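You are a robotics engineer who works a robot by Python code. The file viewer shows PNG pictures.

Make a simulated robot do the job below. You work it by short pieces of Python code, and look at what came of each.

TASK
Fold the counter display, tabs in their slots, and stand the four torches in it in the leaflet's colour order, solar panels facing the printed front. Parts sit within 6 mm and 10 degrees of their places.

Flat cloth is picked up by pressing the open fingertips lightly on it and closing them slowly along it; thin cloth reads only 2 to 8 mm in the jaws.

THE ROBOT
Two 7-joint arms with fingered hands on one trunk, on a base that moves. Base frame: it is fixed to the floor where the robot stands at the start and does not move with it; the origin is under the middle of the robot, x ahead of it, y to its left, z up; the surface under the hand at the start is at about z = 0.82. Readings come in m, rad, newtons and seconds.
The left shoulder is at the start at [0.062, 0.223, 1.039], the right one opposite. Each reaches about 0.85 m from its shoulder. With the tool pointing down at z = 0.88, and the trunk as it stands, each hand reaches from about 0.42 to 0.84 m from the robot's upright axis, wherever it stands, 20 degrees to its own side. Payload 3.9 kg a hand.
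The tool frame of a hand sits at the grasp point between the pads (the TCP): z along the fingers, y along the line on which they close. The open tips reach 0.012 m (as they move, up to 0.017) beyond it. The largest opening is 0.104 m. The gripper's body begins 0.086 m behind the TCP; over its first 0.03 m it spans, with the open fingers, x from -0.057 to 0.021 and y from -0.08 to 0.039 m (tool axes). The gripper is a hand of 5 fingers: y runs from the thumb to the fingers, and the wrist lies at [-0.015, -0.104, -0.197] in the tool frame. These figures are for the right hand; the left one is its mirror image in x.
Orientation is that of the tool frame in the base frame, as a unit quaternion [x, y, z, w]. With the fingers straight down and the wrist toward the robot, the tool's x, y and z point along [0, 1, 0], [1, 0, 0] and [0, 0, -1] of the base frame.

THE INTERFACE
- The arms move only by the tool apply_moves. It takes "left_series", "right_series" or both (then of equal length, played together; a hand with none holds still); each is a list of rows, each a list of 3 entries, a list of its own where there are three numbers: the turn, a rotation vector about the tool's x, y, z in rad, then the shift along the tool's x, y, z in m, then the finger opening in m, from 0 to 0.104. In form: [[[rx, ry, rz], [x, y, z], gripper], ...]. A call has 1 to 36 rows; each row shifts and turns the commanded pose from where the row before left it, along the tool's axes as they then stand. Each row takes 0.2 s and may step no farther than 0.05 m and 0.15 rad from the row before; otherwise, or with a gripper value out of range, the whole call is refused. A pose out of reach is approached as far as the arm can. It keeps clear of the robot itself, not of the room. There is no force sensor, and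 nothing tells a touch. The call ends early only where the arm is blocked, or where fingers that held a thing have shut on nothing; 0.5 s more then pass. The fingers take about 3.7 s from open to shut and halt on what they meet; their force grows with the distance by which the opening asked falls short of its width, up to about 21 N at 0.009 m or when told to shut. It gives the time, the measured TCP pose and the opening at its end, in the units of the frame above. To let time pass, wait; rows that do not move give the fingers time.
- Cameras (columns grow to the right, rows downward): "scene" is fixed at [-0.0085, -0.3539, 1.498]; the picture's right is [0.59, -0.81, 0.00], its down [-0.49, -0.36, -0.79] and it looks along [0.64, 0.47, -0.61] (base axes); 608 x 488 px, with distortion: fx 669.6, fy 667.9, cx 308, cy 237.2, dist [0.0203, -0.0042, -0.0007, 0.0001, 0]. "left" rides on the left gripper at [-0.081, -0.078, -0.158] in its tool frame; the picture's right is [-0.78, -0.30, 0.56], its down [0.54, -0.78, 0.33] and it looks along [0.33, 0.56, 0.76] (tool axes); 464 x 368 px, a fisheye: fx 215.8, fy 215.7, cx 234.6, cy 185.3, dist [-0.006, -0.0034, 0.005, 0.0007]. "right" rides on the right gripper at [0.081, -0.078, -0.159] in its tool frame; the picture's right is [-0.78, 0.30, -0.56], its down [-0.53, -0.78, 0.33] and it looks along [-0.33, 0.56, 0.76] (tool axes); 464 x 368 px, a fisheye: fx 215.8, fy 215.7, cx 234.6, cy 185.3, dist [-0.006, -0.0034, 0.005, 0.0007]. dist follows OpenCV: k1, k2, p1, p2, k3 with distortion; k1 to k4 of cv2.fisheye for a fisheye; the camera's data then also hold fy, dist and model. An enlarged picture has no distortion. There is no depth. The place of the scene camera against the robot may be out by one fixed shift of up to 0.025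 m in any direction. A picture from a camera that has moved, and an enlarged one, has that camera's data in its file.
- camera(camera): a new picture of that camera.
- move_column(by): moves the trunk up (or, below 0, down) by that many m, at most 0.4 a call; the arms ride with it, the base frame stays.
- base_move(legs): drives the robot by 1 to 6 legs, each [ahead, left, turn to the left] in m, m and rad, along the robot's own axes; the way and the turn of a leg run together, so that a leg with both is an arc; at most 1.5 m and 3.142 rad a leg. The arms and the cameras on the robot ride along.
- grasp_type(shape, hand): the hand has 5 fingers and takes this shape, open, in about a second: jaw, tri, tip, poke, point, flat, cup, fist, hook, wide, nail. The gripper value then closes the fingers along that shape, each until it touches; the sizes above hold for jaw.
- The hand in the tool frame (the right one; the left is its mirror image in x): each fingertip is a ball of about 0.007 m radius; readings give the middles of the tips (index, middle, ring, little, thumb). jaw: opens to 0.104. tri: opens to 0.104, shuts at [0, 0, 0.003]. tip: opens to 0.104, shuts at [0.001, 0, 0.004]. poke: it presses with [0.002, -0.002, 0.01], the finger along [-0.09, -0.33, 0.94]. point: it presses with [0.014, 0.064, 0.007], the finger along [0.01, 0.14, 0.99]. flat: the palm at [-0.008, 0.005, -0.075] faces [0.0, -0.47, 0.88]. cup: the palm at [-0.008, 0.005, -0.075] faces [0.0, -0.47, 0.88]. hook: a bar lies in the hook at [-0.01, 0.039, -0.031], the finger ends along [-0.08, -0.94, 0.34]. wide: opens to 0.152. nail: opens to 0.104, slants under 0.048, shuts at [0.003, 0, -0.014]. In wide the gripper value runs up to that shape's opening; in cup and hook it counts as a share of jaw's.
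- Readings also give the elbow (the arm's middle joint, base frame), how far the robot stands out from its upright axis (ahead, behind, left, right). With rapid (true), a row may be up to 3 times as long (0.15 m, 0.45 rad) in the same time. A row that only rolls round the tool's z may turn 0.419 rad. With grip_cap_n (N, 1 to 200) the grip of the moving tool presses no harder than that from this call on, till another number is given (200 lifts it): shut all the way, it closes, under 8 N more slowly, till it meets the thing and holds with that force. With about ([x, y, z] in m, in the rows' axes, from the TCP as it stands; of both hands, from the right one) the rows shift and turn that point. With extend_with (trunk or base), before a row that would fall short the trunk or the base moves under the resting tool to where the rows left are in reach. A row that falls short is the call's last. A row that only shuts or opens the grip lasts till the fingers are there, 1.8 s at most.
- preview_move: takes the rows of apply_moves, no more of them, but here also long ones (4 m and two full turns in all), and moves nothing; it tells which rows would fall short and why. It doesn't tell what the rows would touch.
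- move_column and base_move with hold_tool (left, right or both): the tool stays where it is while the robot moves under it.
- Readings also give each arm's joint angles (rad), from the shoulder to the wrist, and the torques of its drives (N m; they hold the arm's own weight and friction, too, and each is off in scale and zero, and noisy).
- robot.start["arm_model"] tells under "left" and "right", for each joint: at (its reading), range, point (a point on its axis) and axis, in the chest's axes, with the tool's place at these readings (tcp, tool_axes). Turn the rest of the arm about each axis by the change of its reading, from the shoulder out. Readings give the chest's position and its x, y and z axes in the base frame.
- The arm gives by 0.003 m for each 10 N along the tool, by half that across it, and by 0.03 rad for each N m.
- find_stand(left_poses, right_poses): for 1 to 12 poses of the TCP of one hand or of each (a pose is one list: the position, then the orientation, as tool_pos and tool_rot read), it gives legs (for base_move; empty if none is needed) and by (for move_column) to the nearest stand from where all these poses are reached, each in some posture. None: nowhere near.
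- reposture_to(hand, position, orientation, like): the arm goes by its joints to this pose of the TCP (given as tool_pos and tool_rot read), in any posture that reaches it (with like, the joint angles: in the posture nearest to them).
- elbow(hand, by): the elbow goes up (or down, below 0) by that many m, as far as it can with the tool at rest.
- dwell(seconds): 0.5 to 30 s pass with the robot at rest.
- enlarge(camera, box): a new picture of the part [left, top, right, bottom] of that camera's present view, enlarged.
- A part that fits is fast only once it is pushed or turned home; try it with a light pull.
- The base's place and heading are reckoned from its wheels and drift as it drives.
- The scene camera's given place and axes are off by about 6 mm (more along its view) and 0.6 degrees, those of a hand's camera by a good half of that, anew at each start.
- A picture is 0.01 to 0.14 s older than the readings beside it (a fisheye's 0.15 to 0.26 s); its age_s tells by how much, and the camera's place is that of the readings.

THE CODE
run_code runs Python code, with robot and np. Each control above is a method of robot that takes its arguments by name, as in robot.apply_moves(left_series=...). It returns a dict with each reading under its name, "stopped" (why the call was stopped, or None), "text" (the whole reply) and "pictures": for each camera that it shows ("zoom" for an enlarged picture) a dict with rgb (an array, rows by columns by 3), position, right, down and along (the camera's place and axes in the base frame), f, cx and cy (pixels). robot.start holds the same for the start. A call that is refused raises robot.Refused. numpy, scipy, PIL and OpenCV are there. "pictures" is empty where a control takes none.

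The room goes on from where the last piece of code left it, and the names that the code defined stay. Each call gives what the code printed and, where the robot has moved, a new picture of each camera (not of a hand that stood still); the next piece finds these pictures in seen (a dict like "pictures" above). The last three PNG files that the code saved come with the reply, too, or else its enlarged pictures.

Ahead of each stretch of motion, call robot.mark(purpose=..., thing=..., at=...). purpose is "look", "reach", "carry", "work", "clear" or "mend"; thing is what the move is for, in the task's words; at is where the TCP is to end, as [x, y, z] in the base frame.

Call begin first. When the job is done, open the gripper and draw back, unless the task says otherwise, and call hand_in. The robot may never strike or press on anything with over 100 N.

Request:
begin()

```text
The code runs in /workdir/runs/start0.
t: 0.0
left_tool_pos: [0.4755, 0.3362, 1.0999]
left_tool_rot: [0.707, 0.708, 0.0, 0.0]
left_grip_width: 0.1038
left_shape: jaw
left_fingertips: [[-0.0069, 0.0581, 0.0035], [0.0102, 0.0589, 0.004], [0.0281, 0.0598, -0.0005], [0.0425, 0.0568, -0.019], [0.0008, -0.0587, 0.0019]]
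left_joint angles: [1.773, 0.979, -0.62, 1.834, 1.312, -2.035, 0.625]
left_joint torques: [10.62, -0.04, 5.11, 0.11, -0.42, 0.62, 0.05]
left_elbow: [0.2559, 0.4847, 1.0603]
right_tool_pos: [0.4772, -0.148, 1.1063]
right_tool_rot: [0.707, 0.707, -0.002, 0.002]
right_grip_width: 0.1037
right_shape: jaw
right_fingertips: [[0.0056, 0.0577, 0.003], [-0.0114, 0.0593, 0.0044], [-0.0281, 0.0587, 0.0006], [-0.0421, 0.0576, -0.0192], [-0.0004, -0.0595, 0.0022]]
right_joint angles: [1.998, 0.644, -0.935, 1.881, -1.789, 2.014, -2.054]
right_joint torques: [15.76, -1.23, 3.95, -0.8, -1.06, -0.37, -0.04]
right_elbow: [0.3236, -0.4106, 1.1147]
trunk travel left (down, up): [-0.165, 0.227]
robot x, y, heading: [-0.0027, -0.0022, 0.0]
stands out: [0.554, 0.423, 0.576, 0.475]
chest position: [0.0321, 0.0072, 1.0467]
chest axes: [[0.9816, -0.0015, -0.191], [0.0, 1.0, -0.0076], [0.191, 0.0075, 0.9816]]
at 0 s; pictures: scene, right, left
```

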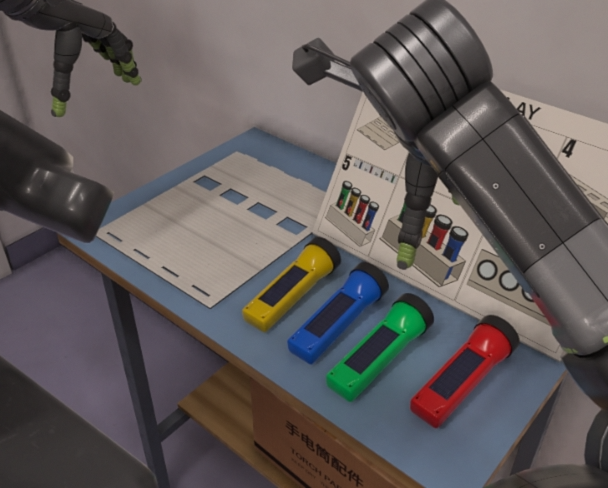

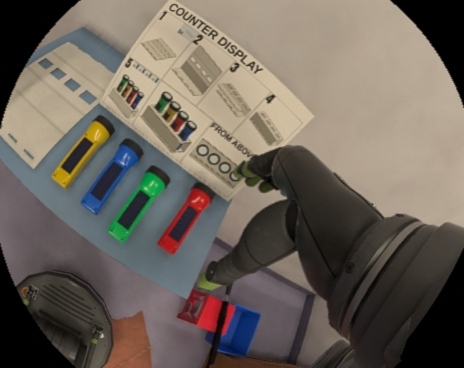

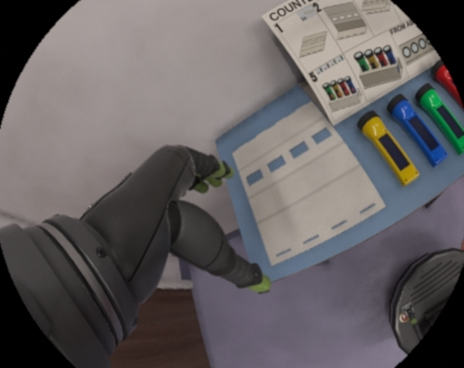

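```python
from PIL import Image
print(robot.start.keys())
for k,p in robot.start['pictures'].items():
    print(k,{a:(b if a!='rgb' else b.shape) for a,b in p.items()})
r=robot.enlarge(camera='right',box=[95,0,320,205])
Image.fromarray(r['pictures']['zoom']['rgb']).save('a.png')
print(r['text'])
print({a:(b if a!='rgb' else b.shape) for a,b in r['pictures']['zoom'].items()})
r=robot.enlarge(camera='left',box=[215,85,400,280])
Image.fromarray(r['pictures']['zoom']['rgb']).save('b.png')
r=robot.enlarge(camera='scene',box=[80,130,340,320])
Image.fromarray(r['pictures']['zoom']['rgb']).save('c.png')
```

```text
dict_keys(['stopped', 'text', 't', 'left_tool_pos', 'left_tool_rot', 'left_grip_width', 'left_shape', 'left_fingertips', 'left_joint angles', 'left_joint torques', 'left_elbow', 'right_tool_pos', 'right_tool_rot', 'right_grip_width', 'right_shape', 'right_fingertips', 'right_joint angles', 'right_joint torques', 'right_elbow', 'trunk travel left (down, up)', 'robot x, y, heading', 'stands out', 'chest position', 'chest axes', 'pictures', 'arm_model'])
scene {'position': array([-0.0085, -0.3539,  1.498 ]), 'right': array([ 0.5916, -0.8062,  0.    ]), 'down': array([-0.49  , -0.3596, -0.7941]), 'along': array([ 0.6402,  0.4698, -0.6078]), 'f': 669.6, 'cx': 308.0, 'cy': 237.2, 'fy': 667.9, 'dist': array([ 0.0203, -0.0042, -0.0007,  0.0001,  0.    ]), 'model': 'radial', 'age_s': 0.09, 'rgb': (488, 608, 3)}
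right {'position': array([ 0.3994, -0.0666,  1.2647]), 'right': array([ 0.2964, -0.7748,  0.5584]), 'down': array([-0.7776, -0.5352, -0.3298]), 'along': array([ 0.5545, -0.3365, -0.7611]), 'f': 215.8, 'cx': 234.6, 'cy': 185.3, 'fy': 215.7, 'dist': array([-0.006 , -0.0034,  0.005 ,  0.0007]), 'model': 'fisheye', 'age_s': 0.189, 'rgb': (368, 464, 3)}
left {'position': array([0.397 , 0.2555, 1.2573]), 'right': array([-0.2957, -0.7769, -0.5559]), 'down': array([-0.778 ,  0.5335, -0.332 ]), 'along': array([ 0.5545,  0.3342, -0.7622]), 'f': 215.8, 'cx': 234.6, 'cy': 185.3, 'fy': 215.7, 'dist': array([-0.006 , -0.0034,  0.005 ,  0.0007]), 'model': 'fisheye', 'age_s': 0.187, 'rgb': (368, 464, 3)}
1.26 times; it has an f, cx and cy of its own
{'position': array([ 0.3994, -0.0666,  1.2647]), 'right': array([ 0.2964, -0.7748,  0.5584]), 'down': array([-0.7776, -0.5352, -0.3298]), 'along': array([ 0.5545, -0.3365, -0.7611]), 'f': 272.1, 'cx': 304.7, 'cy': 419.6, 'age_s': 0.189, 'rgb': (464, 464, 3)}
at 0 s; pictures: a.png, b.png, c.png
```

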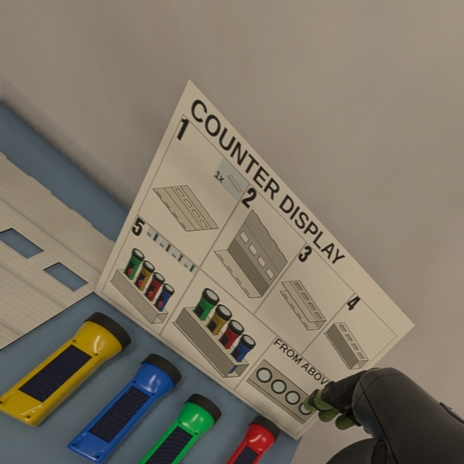

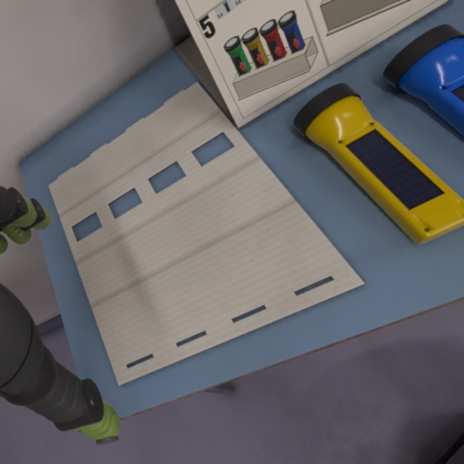

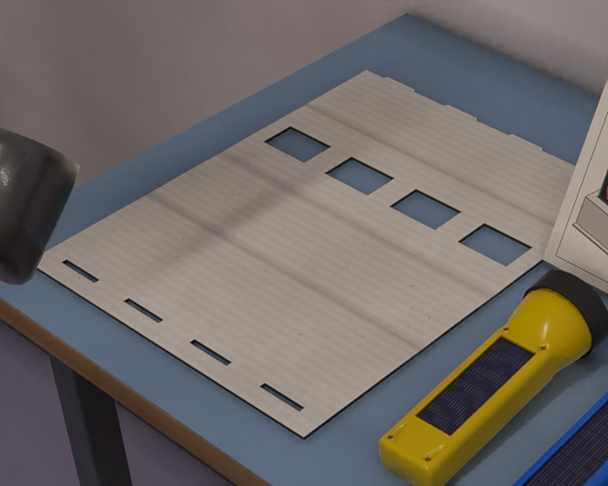

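```python
def zoom(cam,box,name=None):
    r=robot.enlarge(camera=cam,box=box)
    p=r['pictures']['zoom']
    if name: Image.fromarray(p['rgb']).save(name)
    return p
ps=[zoom('right',b) for b in ([135,15,195,75],[165,35,230,100],[205,65,265,125],[238,95,298,155])]
im=np.vstack([np.hstack([ps[0]['rgb'],ps[1]['rgb']]),np.hstack([ps[2]['rgb'],ps[3]['rgb']])])
Image.fromarray(im).save('a.png')
ps=[zoom('right',b) for b in ([103,55,163,115],[135,85,205,155],[180,120,260,200])]+[zoom('left',[305,45,375,115])]
im=np.vstack([np.hstack([ps[0]['rgb'],ps[1]['rgb']]),np.hstack([ps[2]['rgb'],ps[3]['rgb']])])
Image.fromarray(im).save('b.png')
```

```text
at 0 s; pictures: a.png, b.png
```

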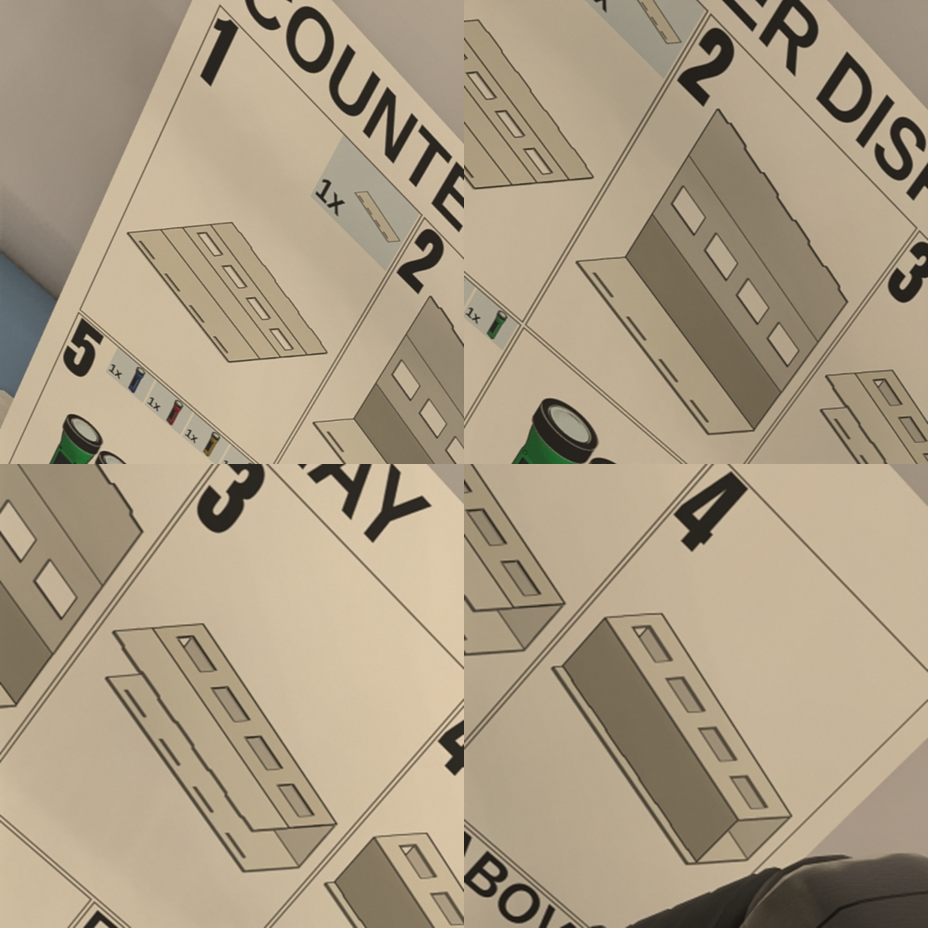

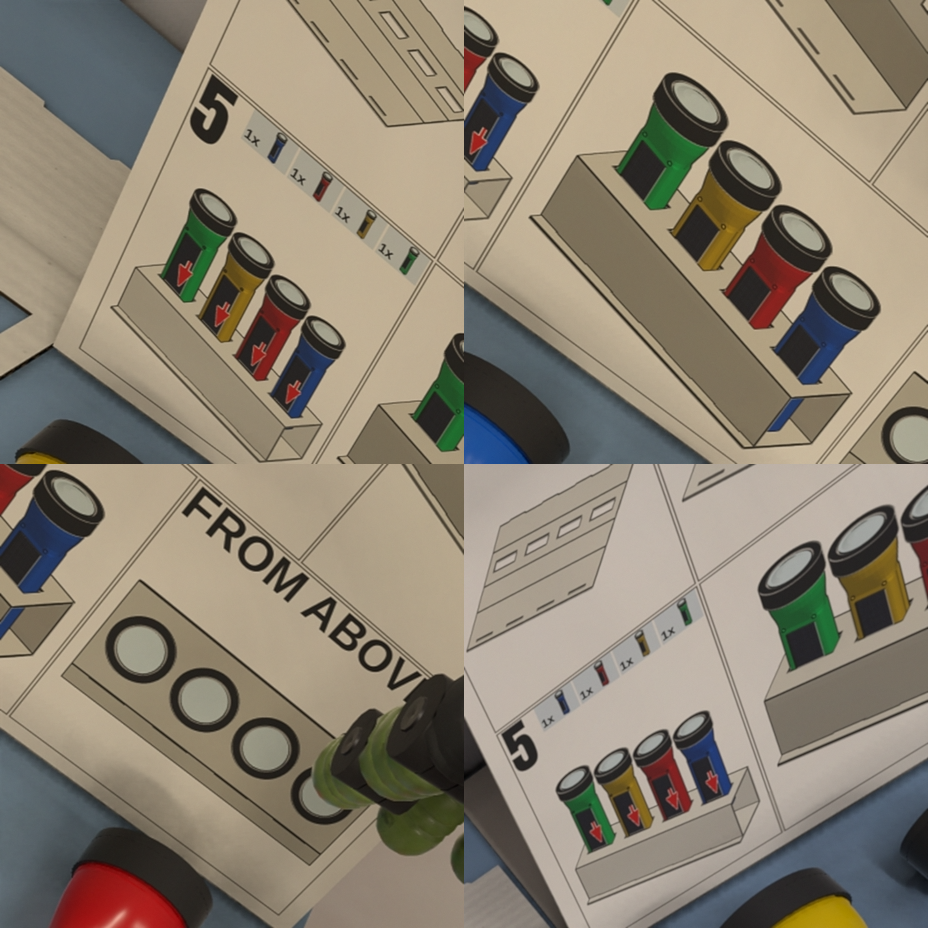

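```python
import cv2
from scipy.spatial.transform import Rotation as Rot
np.set_printoptions(precision=4,suppress=True,linewidth=150)
def ray(p,u,v):
    f=p['f'];fy=p.get('fy',f)
    K=np.array([[f,0,p['cx']],[0,fy,p['cy']],[0,0,1.]])
    pt=np.array([[[u,v]]],float)
    m=p.get('model')
    if m=='fisheye': x,y=cv2.fisheye.undistortPoints(pt,K,np.array(p['dist'],float))[0,0]
    elif m=='radial': x,y=cv2.undistortPoints(pt,K,np.array(p['dist'],float))[0,0]
    else: x,y=(u-p['cx'])/f,(v-p['cy'])/fy
    d=x*np.array(p['right'])+y*np.array(p['down'])+np.array(p['along'])
    return np.array(p['position'],float),d/np.linalg.norm(d)
def onz(p,u,v,z):
    o,d=ray(p,u,v); return o+d*(z-o[2])/d[2]
def proj(p,X):
    X=np.atleast_2d(np.array(X,float))-np.array(p['position'])
    c=np.stack([X@np.array(p['right']),X@np.array(p['down']),X@np.array(p['along'])],1)
    f=p['f'];fy=p.get('fy',f)
    K=np.array([[f,0,p['cx']],[0,fy,p['cy']],[0,0,1.]])
    m=p.get('model')
    if m=='fisheye': return cv2.fisheye.projectPoints(c[None],np.zeros(3),np.zeros(3),K,np.array(p['dist'],float))[0][0]
    if m=='radial': return cv2.projectPoints(c,np.zeros(3),np.zeros(3),K,np.array(p['dist'],float))[0][:,0]
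    return np.stack([f*c[:,0]/c[:,2]+p['cx'],fy*c[:,1]/c[:,2]+p['cy']],1)
def tri(obs):
    A=np.zeros((3,3));b=np.zeros(3)
    rs=[ray(*o) for o in obs]
    for o,d in rs:
        M=np.eye(3)-np.outer(d,d);A+=M;b+=M@o
    X=np.linalg.solve(A,b)
    return X,[float(np.linalg.norm(np.cross(X-o,d))) for o,d in rs]
Z={}
def save2(p,name,s=2):
    Image.fromarray(p['rgb']).resize((p['rgb'].shape[1]*s,p['rgb'].shape[0]*s),Image.BICUBIC).save(name)
Z['s1']=zoom('scene',[85,205,225,317]);save2(Z['s1'],'a.png')
Z['s2']=zoom('scene',[180,130,335,254]);save2(Z['s2'],'b.png')
Z['l1']=zoom('left',[225,90,340,205]);save2(Z['l1'],'c.png')
print(robot.start['arm_model'])
```

```text
{'left': {'at': [1.77291, 0.97878, -0.61889, 1.83469, 1.31249, -2.03418, 0.62448], 'range': [[-1.15192, 2.96706], [-0.40143, 2.56563], [-2.56563, 2.56563], [0.03491, 2.51327], [-2.86234, 2.86234], [-2.00713, 2.00713], [-3.00197, 3.00197]], 'point': [[0.0308, 0.1456, -0.0003], [0.0307, 0.2151, 0.0002], [0.0843, 0.2967, 0.0123], [0.2151, 0.4804, 0.0584], [0.2415, 0.4429, 0.1459], [0.272, 0.3329, 0.3169], [0.3132, 0.3336, 0.2805]], 'axis': [[0.0015, -1.0, -0.0075], [-0.2093, -0.0076, 0.9778], [-0.5444, -0.8297, -0.123], [0.783, -0.4502, -0.4291], [-0.1483, 0.535, -0.8318], [-0.384, -0.8062, -0.4501], [-0.749, -0.0131, 0.6625]], 'slides': [False, False, False, False, False, False, False], 'tcp': [0.4138, 0.3211, 0.1443], 'tool_axes': [[-0.0041, 0.9999, 0.0151], [0.9799, 0.001, 0.1994], [0.1994, 0.0156, -0.9798]]}, 'right': {'at': [1.99823, 0.64333, -0.93602, 1.88181, -1.78826, 2.01428, -2.05373], 'range': [[-1.15192, 2.96706], [-0.40143, 2.56563], [-2.56563, 2.56563], [0.03491, 2.51327], [-2.86234, 2.86234], [-2.00713, 2.00713], [-3.00197, 3.00197]], 'point': [[0.0313, -0.1614, -0.0026], [0.0314, -0.231, -0.0031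], [0.1028, -0.29, 0.0296], [0.273, -0.4151, 0.1211], [0.2836, -0.346, 0.1909], [0.2744, -0.1831, 0.316], [0.3156, -0.1825, 0.2795]], 'axis': [[0.0015, -1.0, -0.0075], [0.4225, 0.0074, -0.9063], [0.7261, -0.6013, 0.3336], [-0.6619, -0.4797, 0.576], [-0.0448, 0.7924, 0.6084], [-0.5878, 0.4715, -0.6574], [0.7488, 0.0096, -0.6627]], 'slides': [False, False, False, False, False, False, False], 'tcp': [0.416, -0.1657, 0.1437], 'tool_axes': [[-0.0018, 0.9999, 0.0125], [0.98, -0.0007, 0.1992], [0.1992, 0.0126, -0.9799]]}}
at 0 s; pictures: a.png, b.png, c.png
```

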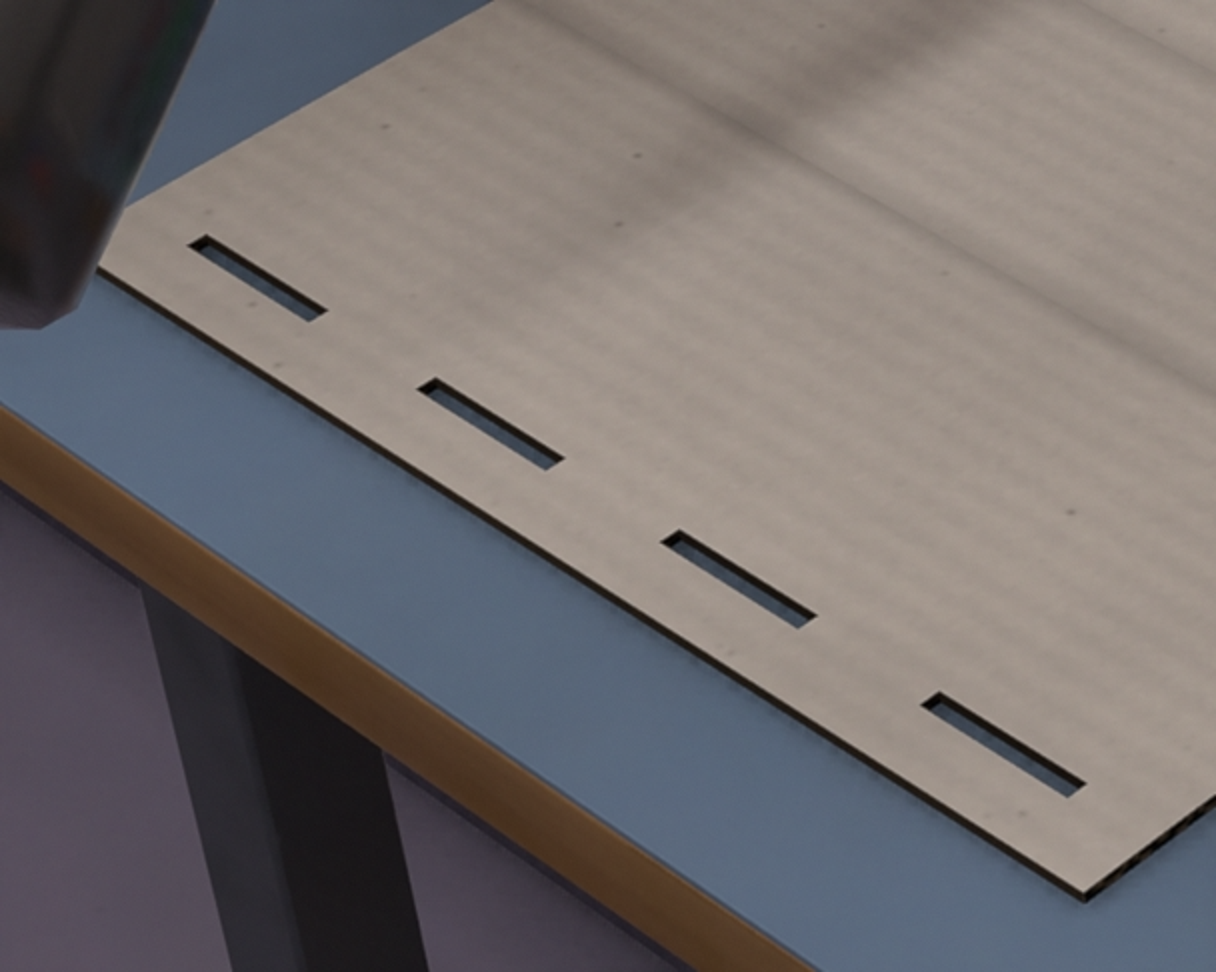

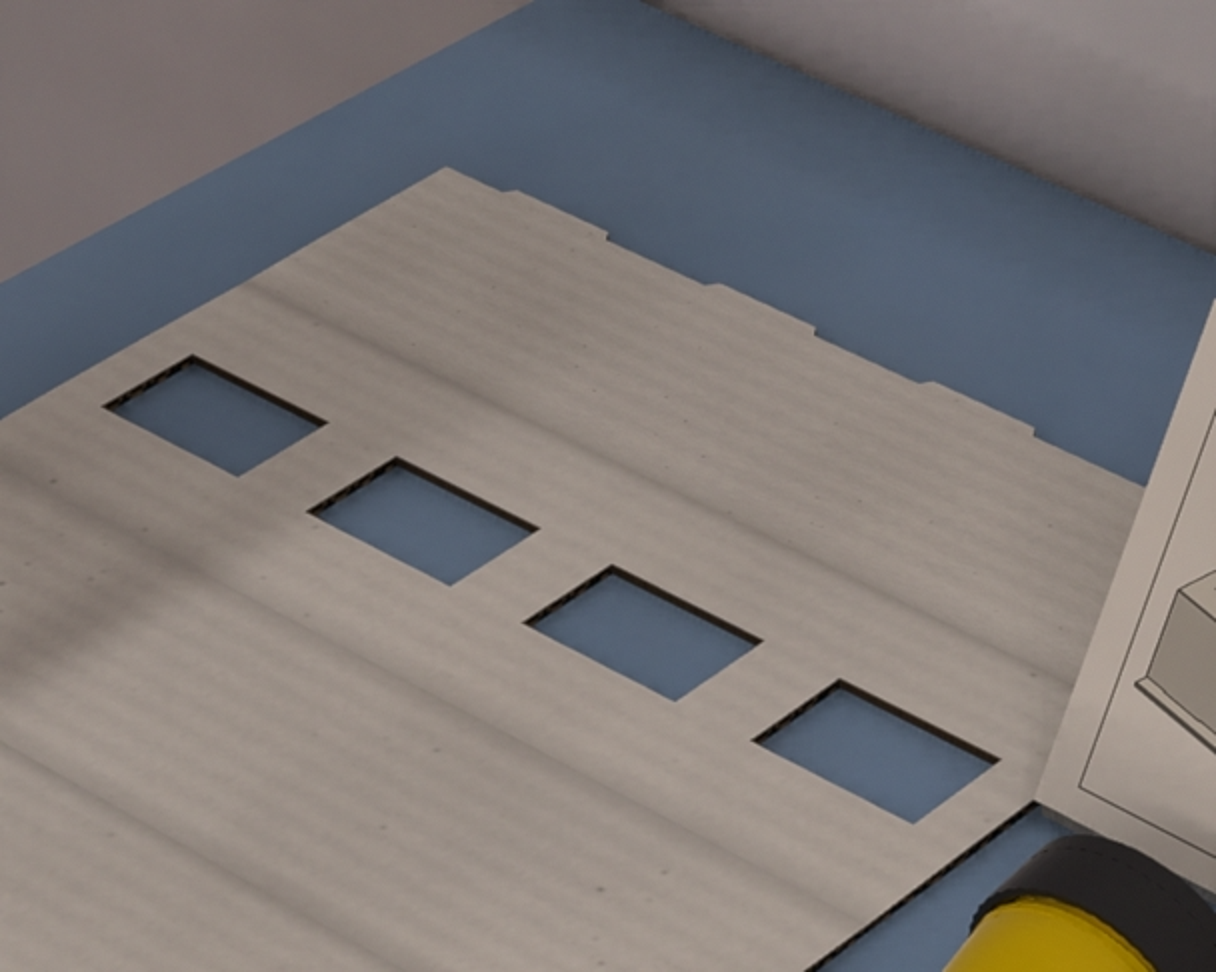

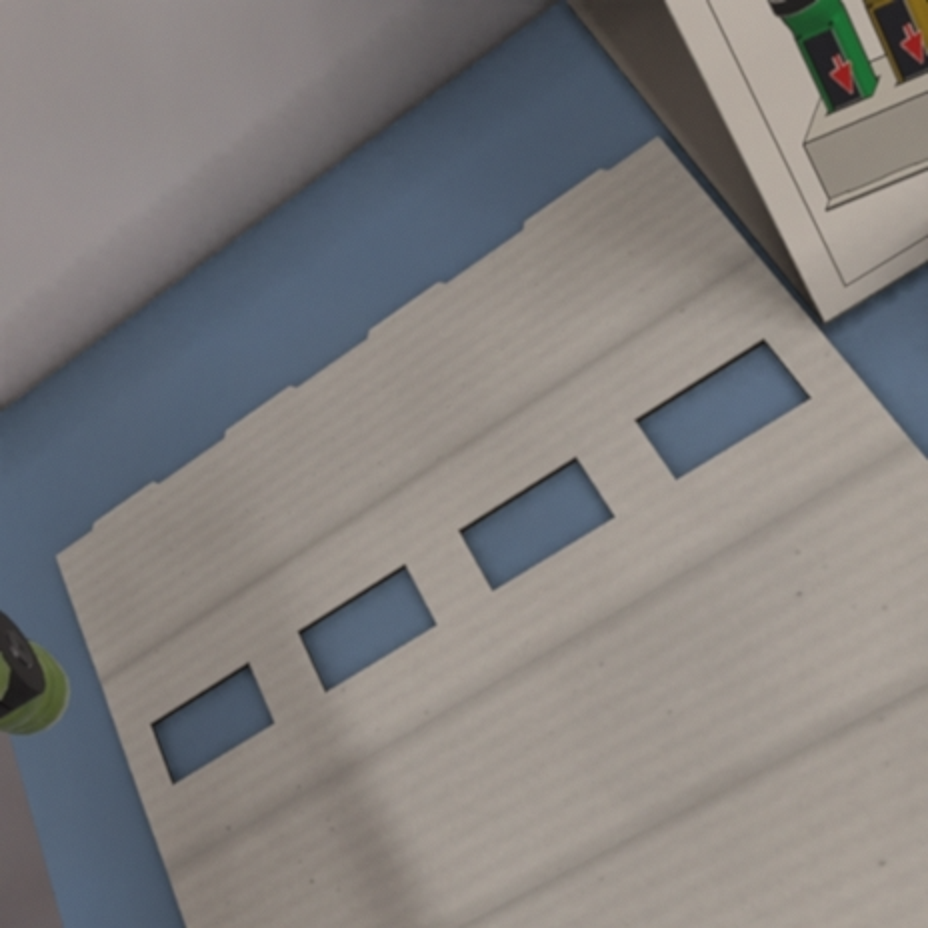

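```python
Z['l2']=zoom('left',[255,155,390,290]);save2(Z['l2'],'a.png')
Z['r1']=zoom('right',[0,30,125,175]);save2(Z['r1'],'b.png')
Z['r2']=zoom('right',[45,105,225,285]);save2(Z['r2'],'c.png')
```

```text
at 0 s; pictures: a.png, b.png, c.png
```

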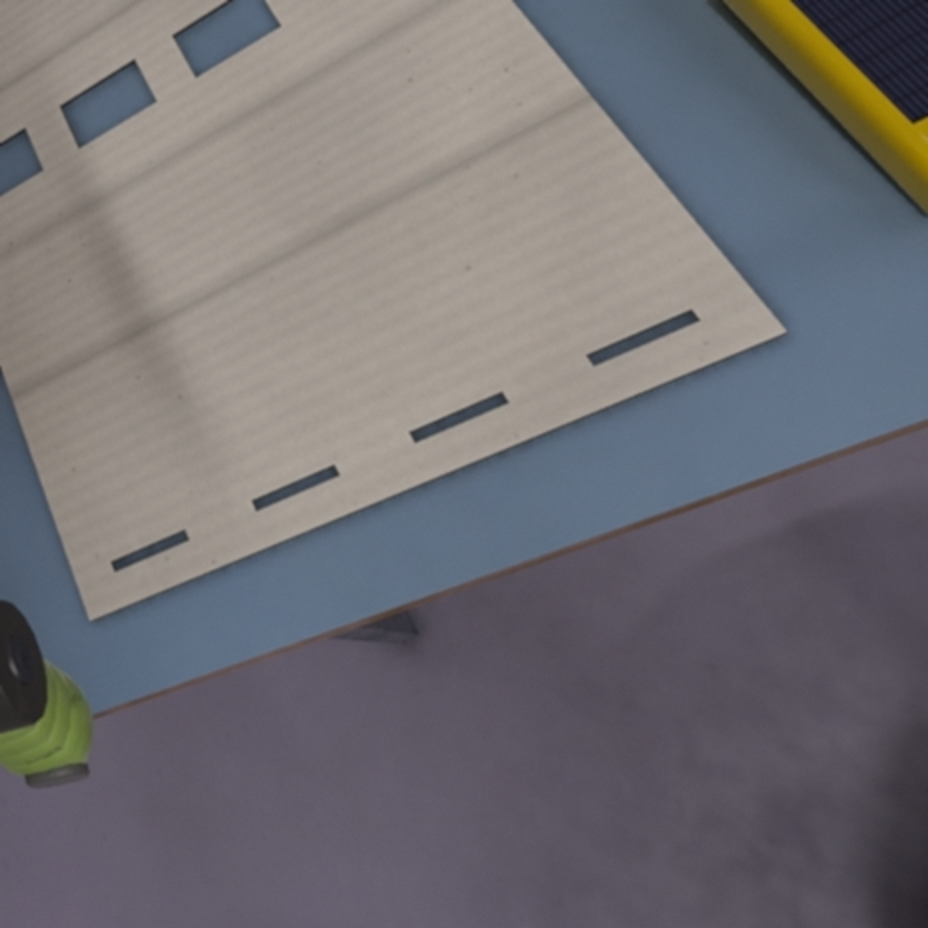

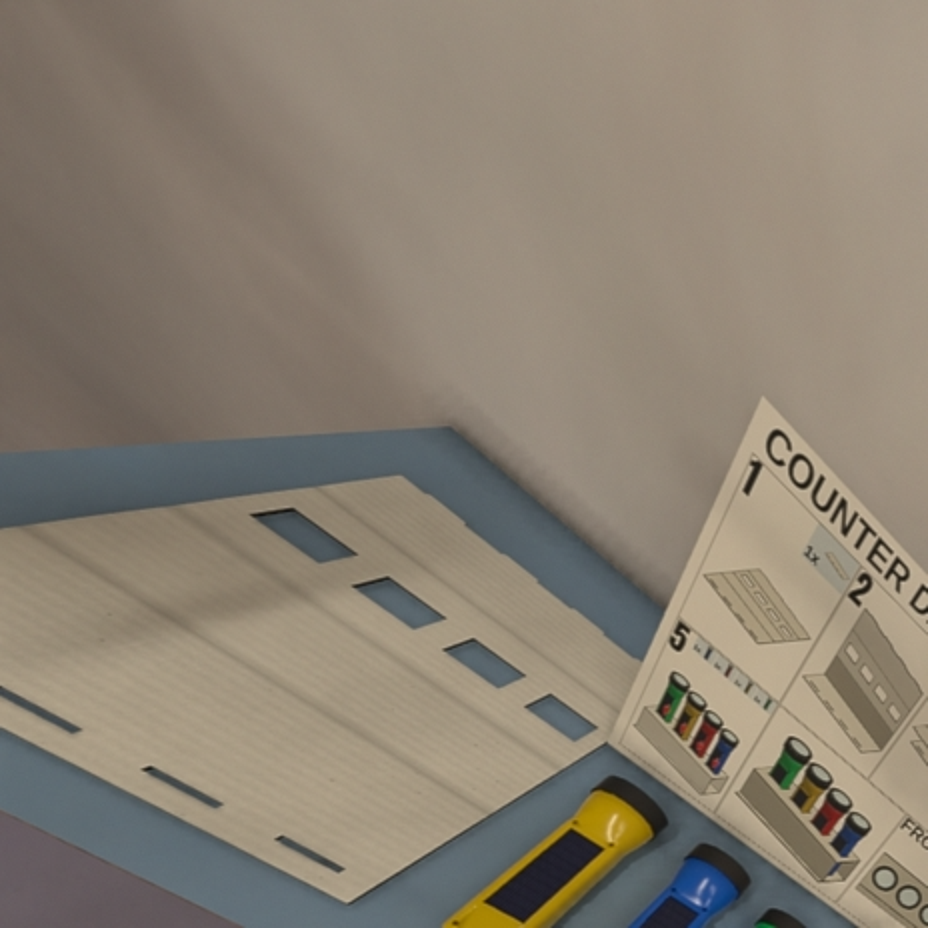

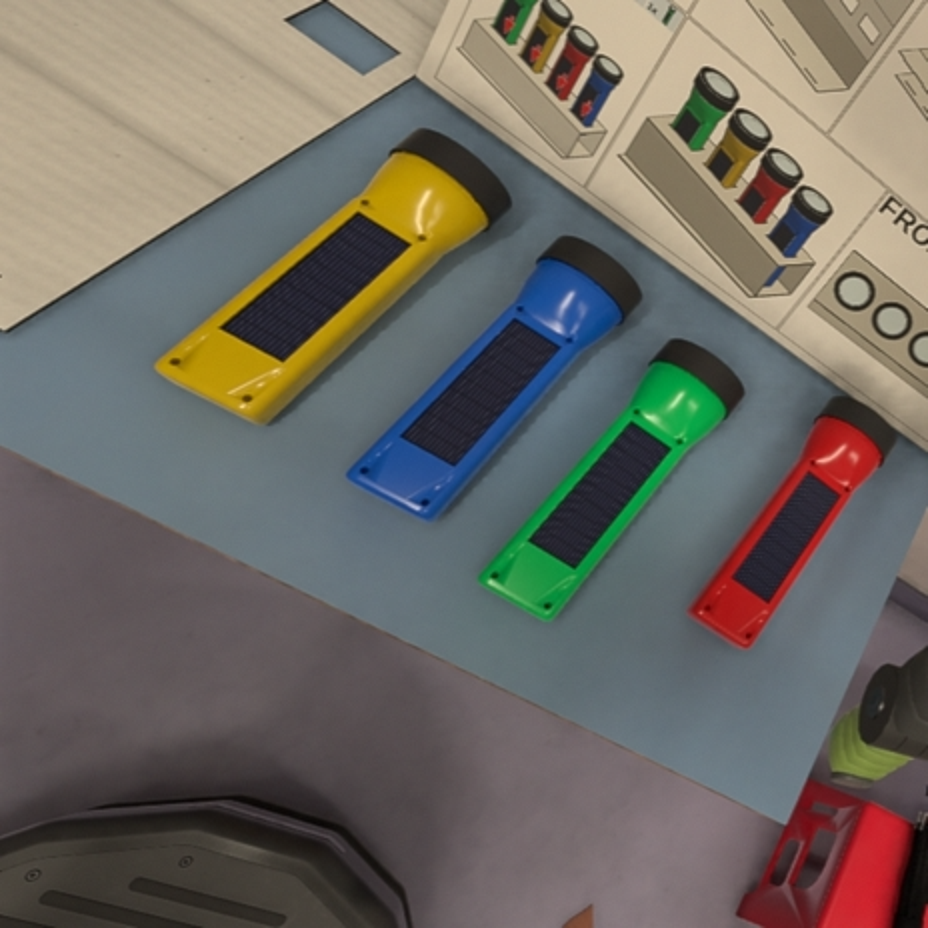

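```python
def h(u,v,s=2): return ((u+.5)/s-.5,(v+.5)/s-.5)
O={}
def add(z,**k):
    for n,(u,v) in k.items(): O.setdefault(n,[]).append((z,)+h(u,v))
add('s2',h1NL=(102,406),h1FL=(192,354),h1FR=(329,423),h1NR=(239,477),h2NL=(306,511),h2FL=(397,456),h2FR=(541,528),h2NR=(450,586),h3NL=(522,622),h3FL=(612,564),h3FR=(765,641),h3NR=(675,702),h4NL=(751,740),h4FL=(840,679),h4FR=(1001,760),h4NR=(913,824),cFL=(447,166))
add('l1',h1FL=(151,724),h1FR=(249,662),h1NR=(274,723),h1NL=(173,785),h2FL=(298,632),h2FR=(405,565),h2NR=(437,625),h2NL=(326,692),h3FL=(459,530),h3FR=(577,457),h3NR=(615,517),h3NL=(493,590),h4FL=(636,420),h4FR=(764,339),h4NR=(811,398),h4NL=(677,479),cFL=(56,555),cFR=(659,137))
add('r1',h1NL=(250,515),h1FL=(293,507),h1FR=(358,555),h1NR=(316,563),h2NL=(352,586),h2FL=(388,576),h2FR=(446,620),h2NR=(412,629),h3NL=(443,649),h3FL=(474,639),h3FR=(526,677),h3NR=(497,688),h4NL=(525,706),h4FL=(551,695),h4FR=(598,729),h4NR=(574,740),cFL=(401,475),cNR=(348,902))
add('s1',s1NL=(187,245),s1FL=(206,234),s1FR=(329,310),s1NR=(310,322),s2NL=(416,389),s2FL=(436,377),s2FR=(566,458),s2NR=(547,470),s3NL=(660,542),s3FL=(679,529),s3FR=(818,615),s3NR=(799,628),s4NL=(920,705),s4FL=(939,691),s4FR=(1087,784),s4NR=(1068,798),cNR=(1086,893))
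add('l2',s1FL=(111,562),s1FR=(185,530),s1NR=(189,540),s1NL=(114,572),s2FL=(252,500),s2FR=(335,464),s2NR=(340,475),s2NL=(256,511),s3FL=(410,432),s3FR=(503,391),s3NR=(509,402),s3NL=(415,443),s4FL=(586,355),s4FR=(693,309),s4NR=(700,320),s4NL=(593,366),cNR=(788,331),cNL=(90,620))
for n,o in O.items():
    if len(o)>1:
        X,e=tri([(Z[a],u,v) for a,u,v in o]); print(n,X,np.array(e),[a for a,_,_ in o])
    lr=[(Z[a],u,v) for a,u,v in o if a[0] in 'lr']
    if len(lr)>1: print('    LR',*tri(lr))
```

```text
h1NL [0.6746 0.3988 0.8455] [0.0114 0.0054 0.0109] ['s2', 'l1', 'r1']
    LR [0.686  0.4101 0.8201] [1.663145953786762e-05, 1.6631459537976167e-05]
h1FL [0.7019 0.3974 0.8458] [0.0115 0.0058 0.0104] ['s2', 'l1', 'r1']
    LR [0.7136 0.4081 0.8215] [0.00014047998769900643, 0.00014047998769894503]
h1FR [0.7009 0.3556 0.844 ] [0.0111 0.0057 0.0099] ['s2', 'l1', 'r1']
    LR [0.7113 0.364  0.8214] [0.000252165080876725, 0.0002521650808765371]
h1NR [0.6726 0.3568 0.8448] [0.0104 0.0051 0.0098] ['s2', 'l1', 'r1']
    LR [0.6818 0.3652 0.8226] [0.0006197669289252931, 0.0006197669289252553]
h2NL [0.6732 0.3368 0.8432] [0.0105 0.0056 0.0098] ['s2', 'l1', 'r1']
    LR [0.6829 0.3443 0.8206] [0.00013347727245539143, 0.00013347727245533828]
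h2FL [0.7008 0.3357 0.843 ] [0.011  0.006  0.0095] ['s2', 'l1', 'r1']
    LR [0.7106 0.3431 0.8211] [9.461884699391382e-05, 9.461884699354723e-05]
h2FR [0.6994 0.2934 0.8413] [0.011  0.0059 0.0095] ['s2', 'l1', 'r1']
    LR [0.7082 0.299  0.8202] [0.0006077470524750304, 0.0006077470524748342]
h2NR [0.6715 0.2947 0.8421] [0.0098 0.0054 0.0088] ['s2', 'l1', 'r1']
    LR [0.6794 0.3    0.8222] [8.77138456612471e-05, 8.771384566096449e-05]
h3NL [0.672  0.2743 0.841 ] [0.0097 0.0057 0.0086] ['s2', 'l1', 'r1']
    LR [0.6799 0.2787 0.8211] [0.00033284740755439544, 0.00033284740755435316]
h3FL [0.6994 0.2729 0.8404] [0.0106 0.0058 0.0091] ['s2', 'l1', 'r1']
    LR [0.708  0.2775 0.8201] [0.0003386208046081966, 0.0003386208046083294]
h3FR [0.698  0.2302 0.839 ] [0.0102 0.0059 0.0083] ['s2', 'l1', 'r1']
    LR [0.7051 0.2332 0.8206] [0.00031564658819655856, 0.0003156465881964479]
h3NR [0.6703 0.232  0.8396] [0.0091 0.0056 0.0076] ['s2', 'l1', 'r1']
    LR [0.6765 0.2348 0.8222] [0.00011274563538941507, 0.00011274563538922143]
h4NL [0.6706 0.2112 0.8385] [0.009  0.0059 0.0075] ['s2', 'l1', 'r1']
    LR [0.677  0.2133 0.821 ] [0.0006241667744328801, 0.0006241667744329097]
h4FL [0.6978 0.2096 0.8379] [0.0102 0.0059 0.0083] ['s2', 'l1', 'r1']
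    LR [0.7049 0.2119 0.8195] [0.00030904207523625834, 0.0003090420752364925]
h4FR [0.6966 0.1669 0.8365] [0.0097 0.0057 0.0075] ['s2', 'l1', 'r1']
    LR [0.7025 0.168  0.82  ] [0.0003947959138699874, 0.0003947959138701017]
h4NR [0.6693 0.1687 0.8374] [0.0083 0.0058 0.0061] ['s2', 'l1', 'r1']
    LR [0.674  0.1697 0.8227] [0.0008530121189358131, 0.0008530121189360083]
cFL [0.7984 0.4067 0.8447] [0.0135 0.0068 0.0104] ['s2', 'l1', 'r1']
    LR [0.8117 0.417  0.8216] [0.0004128356319220602, 0.00041283563192222387]
cNR [0.4683 0.1655 0.8357] [0.0067 0.0054 0.0028] ['r1', 's1', 'l2']
    LR [0.4697 0.165  0.822 ] [0.0006810562427544982, 0.0006810562427546175]
s1NL [0.4849 0.4011 0.86  ] [0.0014 0.0014] ['s1', 'l2']
s1FL [0.4886 0.4004 0.8605] [0.0012 0.0012] ['s1', 'l2']
s1FR [0.4884 0.3687 0.8575] [0.0005 0.0005] ['s1', 'l2']
s1NR [0.4845 0.3692 0.857 ] [0.0007 0.0007] ['s1', 'l2']
s2NL [0.484  0.3419 0.8547] [0.0004 0.0004] ['s1', 'l2']
s2FL [0.4881 0.3412 0.8551] [0.0003 0.0003] ['s1', 'l2']
s2FR [0.4876 0.3086 0.8523] [0.0002 0.0002] ['s1', 'l2']
s2NR [0.4835 0.3091 0.8521] [0.0002 0.0002] ['s1', 'l2']
s3NL [0.483  0.2812 0.8496] [0.0006 0.0006] ['s1', 'l2']
s3FL [0.4869 0.2806 0.8501] [0.0006 0.0006] ['s1', 'l2']
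s3FR [0.4865 0.2473 0.8475] [0.001 0.001] ['s1', 'l2']
s3NR [0.4824 0.2478 0.8472] [0.0009 0.0009] ['s1', 'l2']
s4NL [0.4819 0.2195 0.8447] [0.0012 0.0012] ['s1', 'l2']
s4FL [0.486  0.2191 0.845 ] [0.0013 0.0013] ['s1', 'l2']
s4FR [0.485  0.1848 0.8428] [0.0016 0.0016] ['s1', 'l2']
s4NR [0.481  0.1853 0.8424] [0.0015 0.0015] ['s1', 'l2']
at 0 s; pictures: none, as the robot has not moved
```

```python
Z['s3']=zoom('scene',[230,228,400,368]);save2(Z['s3'],'a.png')
Z['s4']=zoom('scene',[320,280,530,440]);save2(Z['s4'],'b.png')
Z['l3']=zoom('left',[340,65,463,190]);save2(Z['l3'],'c.png')
```

```text
at 0 s; pictures: a.png, b.png, c.png
```

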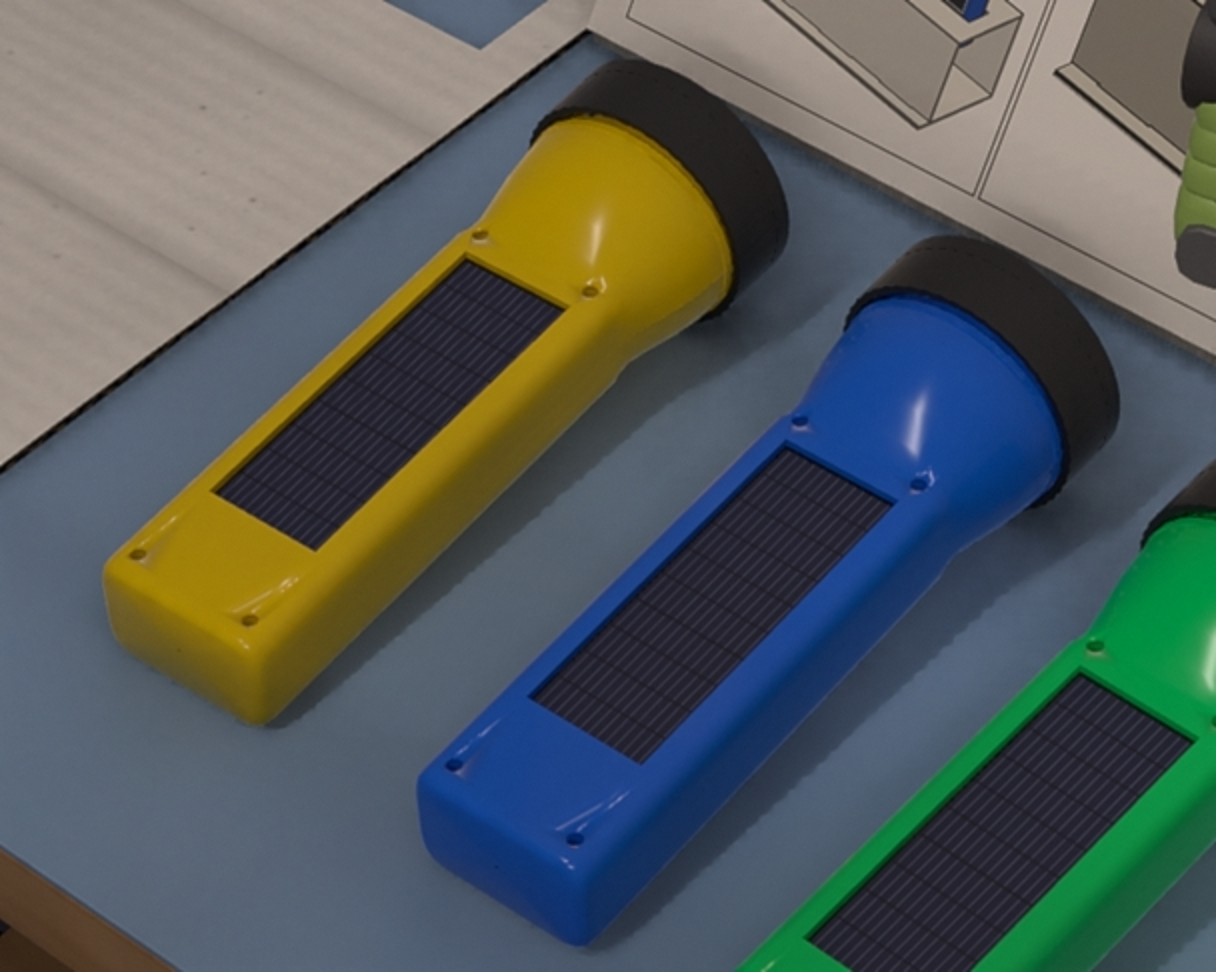

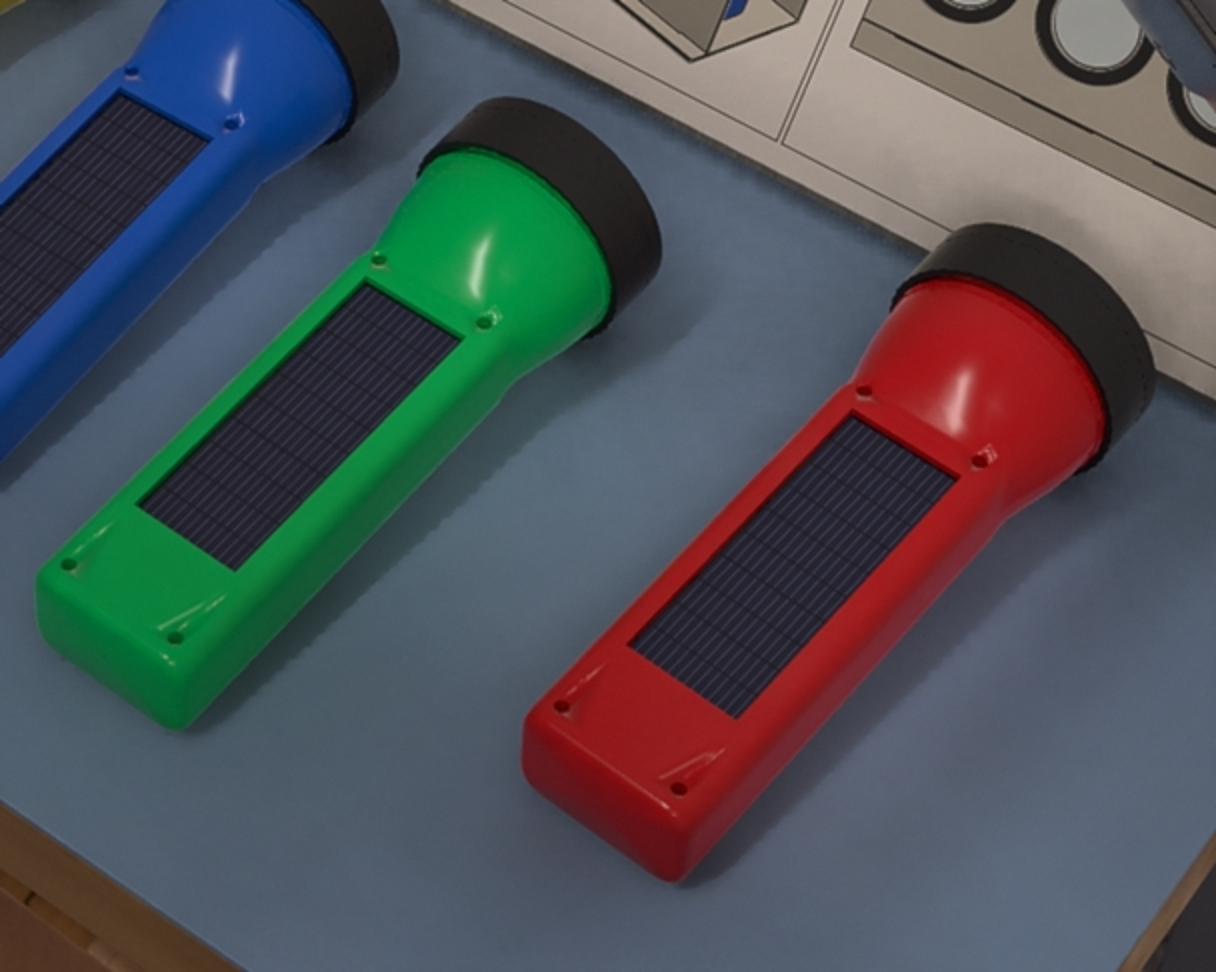

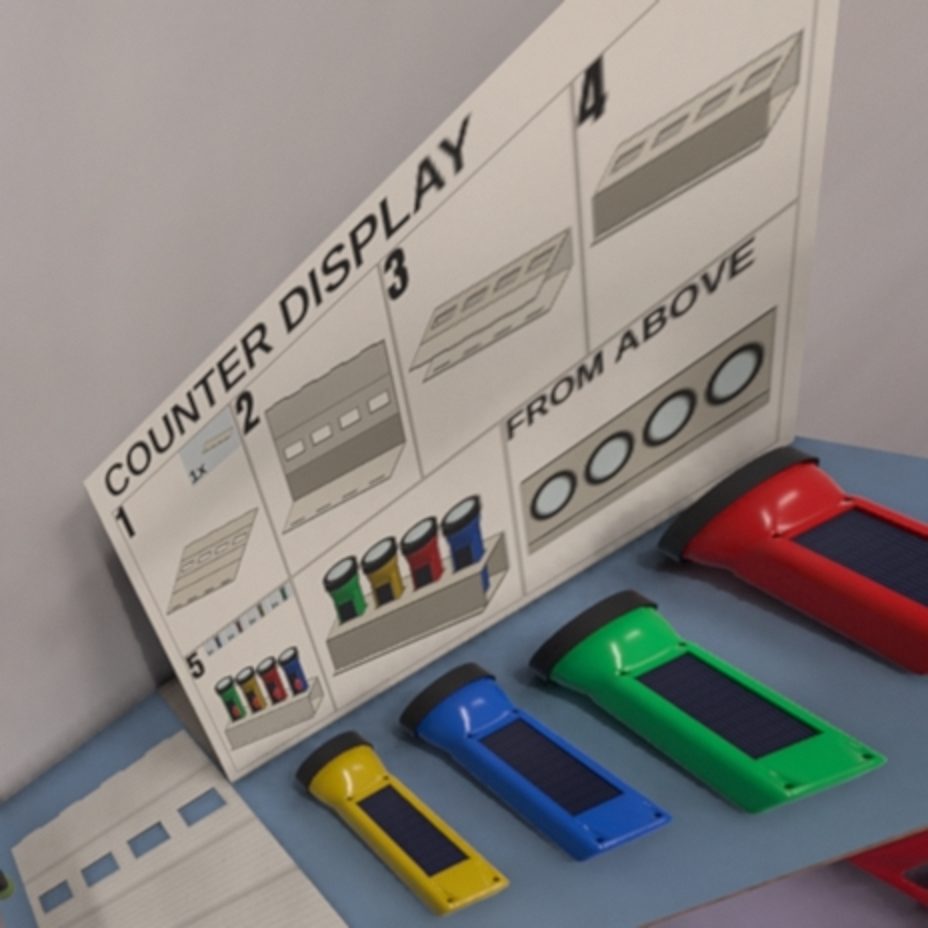

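```python
add('s3',yTL=(138,554),yTR=(249,620),yHL=(479,235),yHR=(590,290),bTL=(454,765),bTR=(575,839),bHL=(799,421),bHR=(919,484))
add('s4',gTL=(68,565),gTR=(175,638),gHL=(378,260),gHR=(484,323),rTL=(562,707),rTR=(679,789),rHL=(864,391),rHR=(980,461))
add('r2',yTL=(175,361),yTR=(247,398),yHL=(364,203),yHR=(422,238),bTL=(365,471),bTR=(425,502),bHL=(521,309),bHR=(569,340),gTL=(495,576),gTR=(548,606),gHL=(637,412),gHR=(679,441),rTL=(709,608),rTR=(748,636),rHL=(812,464),rHR=(846,489),LBL=(415,76))
add('l3',yTL=(444,898),yTR=(496,878),yHL=(349,798),yHR=(386,779),bTL=(601,840),bTR=(659,818),bHL=(474,731),bHR=(517,711),gTL=(791,785),gTR=(868,757),gHL=(628,667),gHR=(680,643),LTL=(83,482))
add('r1',LTL=(764,396));add('l1',LBL=(826,321));add('s2',LBL=(1036,801))
from scipy.optimize import least_squares
CAL={'s':np.zeros(6),'l':np.zeros(6),'r':np.zeros(6)}
def corr(p,c):
    # c: shift and rotvec in camera axes
    M=np.stack([p['right'],p['down'],p['along']],1).astype(float)
    U,_,Vt=np.linalg.svd(M);M=U@Vt
    q=dict(p);q['position']=np.array(p['position'])+M@c[:3]
    M2=M@Rot.from_rotvec(c[3:]).as_matrix()
    q['right'],q['down'],q['along']=M2.T
    return q
names=[n for n,o in O.items() if len({a[0] for a,_,_ in o})>1]
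X0=np.array([tri([(Z[a],u,v) for a,u,v in O[n]])[0] for n in names])
def res(x):
    C={'s':x[0:6],'l':x[6:12],'r':x[12:18]};zt=x[18]
    P={k:corr(Z[k],C[k[0]]) for k in Z}
    X=x[19:].reshape(-1,3);r=[]
    for n,Xi in zip(names,X):
        for a,u,v in O[n]: r+=list((proj(P[a],Xi)[0]-[u,v])/0.6)
        if n[0] in 'hsc': r.append((Xi[2]-zt)/0.0003)
    r+=list(x[0:3]/0.015)+list(x[3:6]/0.008)
    for k in (6,12): r+=list(x[k:k+3]/0.003)+list(x[k+3:k+6]/0.005)
    return np.array(r)
s=least_squares(res,np.r_[np.zeros(18),0.821,X0.ravel()],x_scale=0.001)
x=s.x;print(x[:18].reshape(3,6),x[18],np.sqrt(np.mean(s.fun**2)))
cov=np.linalg.inv(s.jac.T@s.jac);print(np.sqrt(np.diag(cov))[:22])
CAL={'s':x[0:6],'l':x[6:12],'r':x[12:18]}
PT=dict(zip(names,x[19:].reshape(-1,3)))
for n in names: print(n,PT[n])
ZT=x[18]
def C_(k): return corr(Z[k],CAL[k[0]])
for n in ('cFR','cNL'):
    a,u,v=O[n][0];PT[n]=onz(C_(a),u,v,ZT);print(n,PT[n])
```

```text
[[ 0.0023  0.0057  0.0184 -0.0125 -0.0001 -0.0091]
 [-0.0008  0.0004  0.0007  0.0013 -0.0016  0.0001]
 [ 0.0012  0.0009 -0.0006  0.0003  0.0023  0.0015]] 0.8174458243177665 0.5400944021932037
[0.0033 0.0033 0.0072 0.0015 0.0028 0.0022 0.0026 0.0025 0.0023 0.0031 0.003  0.0031 0.0026 0.0024 0.0022 0.0028 0.0029 0.0027 0.0058 0.0046 0.0048
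 0.0058]
h1NL [0.6894 0.4125 0.8174]
h1FL [0.7178 0.4112 0.8175]
h1FR [0.7156 0.3665 0.8174]
h1NR [0.6871 0.3681 0.8175]
h2NL [0.6862 0.3464 0.8175]
h2FL [0.7148 0.3452 0.8174]
h2FR [0.7126 0.3006 0.8174]
h2NR [0.6838 0.302  0.8175]
h3NL [0.6831 0.2804 0.8175]
h3FL [0.7116 0.279  0.8174]
h3FR [0.7093 0.2343 0.8174]
h3NR [0.6807 0.2359 0.8174]
h4NL [0.6799 0.2144 0.8175]
h4FL [0.7082 0.2129 0.8174]
h4FR [0.7062 0.1686 0.8174]
h4NR [0.6777 0.1701 0.8174]
cFL [0.8174 0.4203 0.8175]
cNR [0.471  0.1654 0.8174]
s1NL [0.4966 0.4172 0.8174]
s1FL [0.5009 0.4169 0.8175]
s1FR [0.4993 0.3811 0.8175]
s1NR [0.495  0.3813 0.8174]
s2NL [0.4935 0.3511 0.8174]
s2FL [0.4979 0.3507 0.8175]
s2FR [0.4963 0.3149 0.8175]
s2NR [0.4919 0.3152 0.8175]
s3NL [0.4904 0.2849 0.8174]
s3FL [0.4947 0.2846 0.8176]
s3FR [0.4931 0.2489 0.8176]
s3NR [0.4889 0.2492 0.8175]
s4NL [0.4874 0.219  0.8174]
s4FL [0.4918 0.2188 0.8174]
s4FR [0.4899 0.1828 0.8175]
s4NR [0.4857 0.1832 0.8174]
yTL [0.4863 0.1087 0.8387]
yTR [0.484  0.0783 0.8406]
yHL [0.5917 0.1044 0.8524]
yHR [0.5914 0.0753 0.8524]
bTL [0.4775 0.023  0.8408]
bTR [ 0.4763 -0.0059  0.8404]
bHL [0.5832 0.0172 0.8543]
bHR [ 0.5832 -0.0111  0.8528]
gTL [ 0.4595 -0.0514  0.8406]
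gTR [ 0.4571 -0.0803  0.8402]
gHL [ 0.5654 -0.0626  0.8538]
gHR [ 0.5647 -0.0906  0.8512]
rTL [ 0.4897 -0.1539  0.8408]
rTR [ 0.486  -0.1826  0.8405]
rHL [ 0.5952 -0.1681  0.853 ]
rHR [ 0.5932 -0.1967  0.8515]
LBL [0.6971 0.1529 0.8195]
LTL [0.8478 0.1425 1.0794]
cFR [0.8034 0.1506 0.8174]
cNL [0.4836 0.4358 0.8174]
at 0 s; pictures: none, as the robot has not moved
```

```python
def ortho(p,x0,x1,y0,y1,z,res=0.0005):
    xs=np.arange(x1,x0,-res);ys=np.arange(y1,y0,-res)
    G=np.stack(np.meshgrid(xs,ys,indexing='ij'),-1).reshape(-1,2)
    uv=proj(p,np.c_[G,np.full(len(G),z)]).reshape(len(xs),len(ys),2).astype(np.float32)
    im=cv2.remap(p['rgb'],uv[...,0],uv[...,1],cv2.INTER_CUBIC)
    for xx in np.arange(np.ceil(x0/0.05)*0.05,x1,0.05):
        r=int((x1-xx)/res);cv2.line(im,(0,r),(15,r),(255,255,0),1);cv2.putText(im,'%.2f'%xx,(16,r+4),0,0.4,(255,255,0),1)
    for yy in np.arange(np.ceil(y0/0.05)*0.05,y1,0.05):
        c=int((y1-yy)/res);cv2.line(im,(c,0),(c,15),(255,255,0),1);cv2.putText(im,'%.2f'%yy,(c-12,28),0,0.4,(255,255,0),1)
    return im
Z['l4']=zoom('left',[205,75,400,290])
Image.fromarray(ortho(C_('l4'),0.40,0.92,0.08,0.52,ZT)).save('a.png')
Z['s5']=zoom('scene',[30,10,160,125]);save2(Z['s5'],'b.png')
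Z['s6']=zoom('scene',[360,190,460,280]);save2(Z['s6'],'c.png')
```

```text
at 0 s; pictures: a.png, b.png, c.png
```

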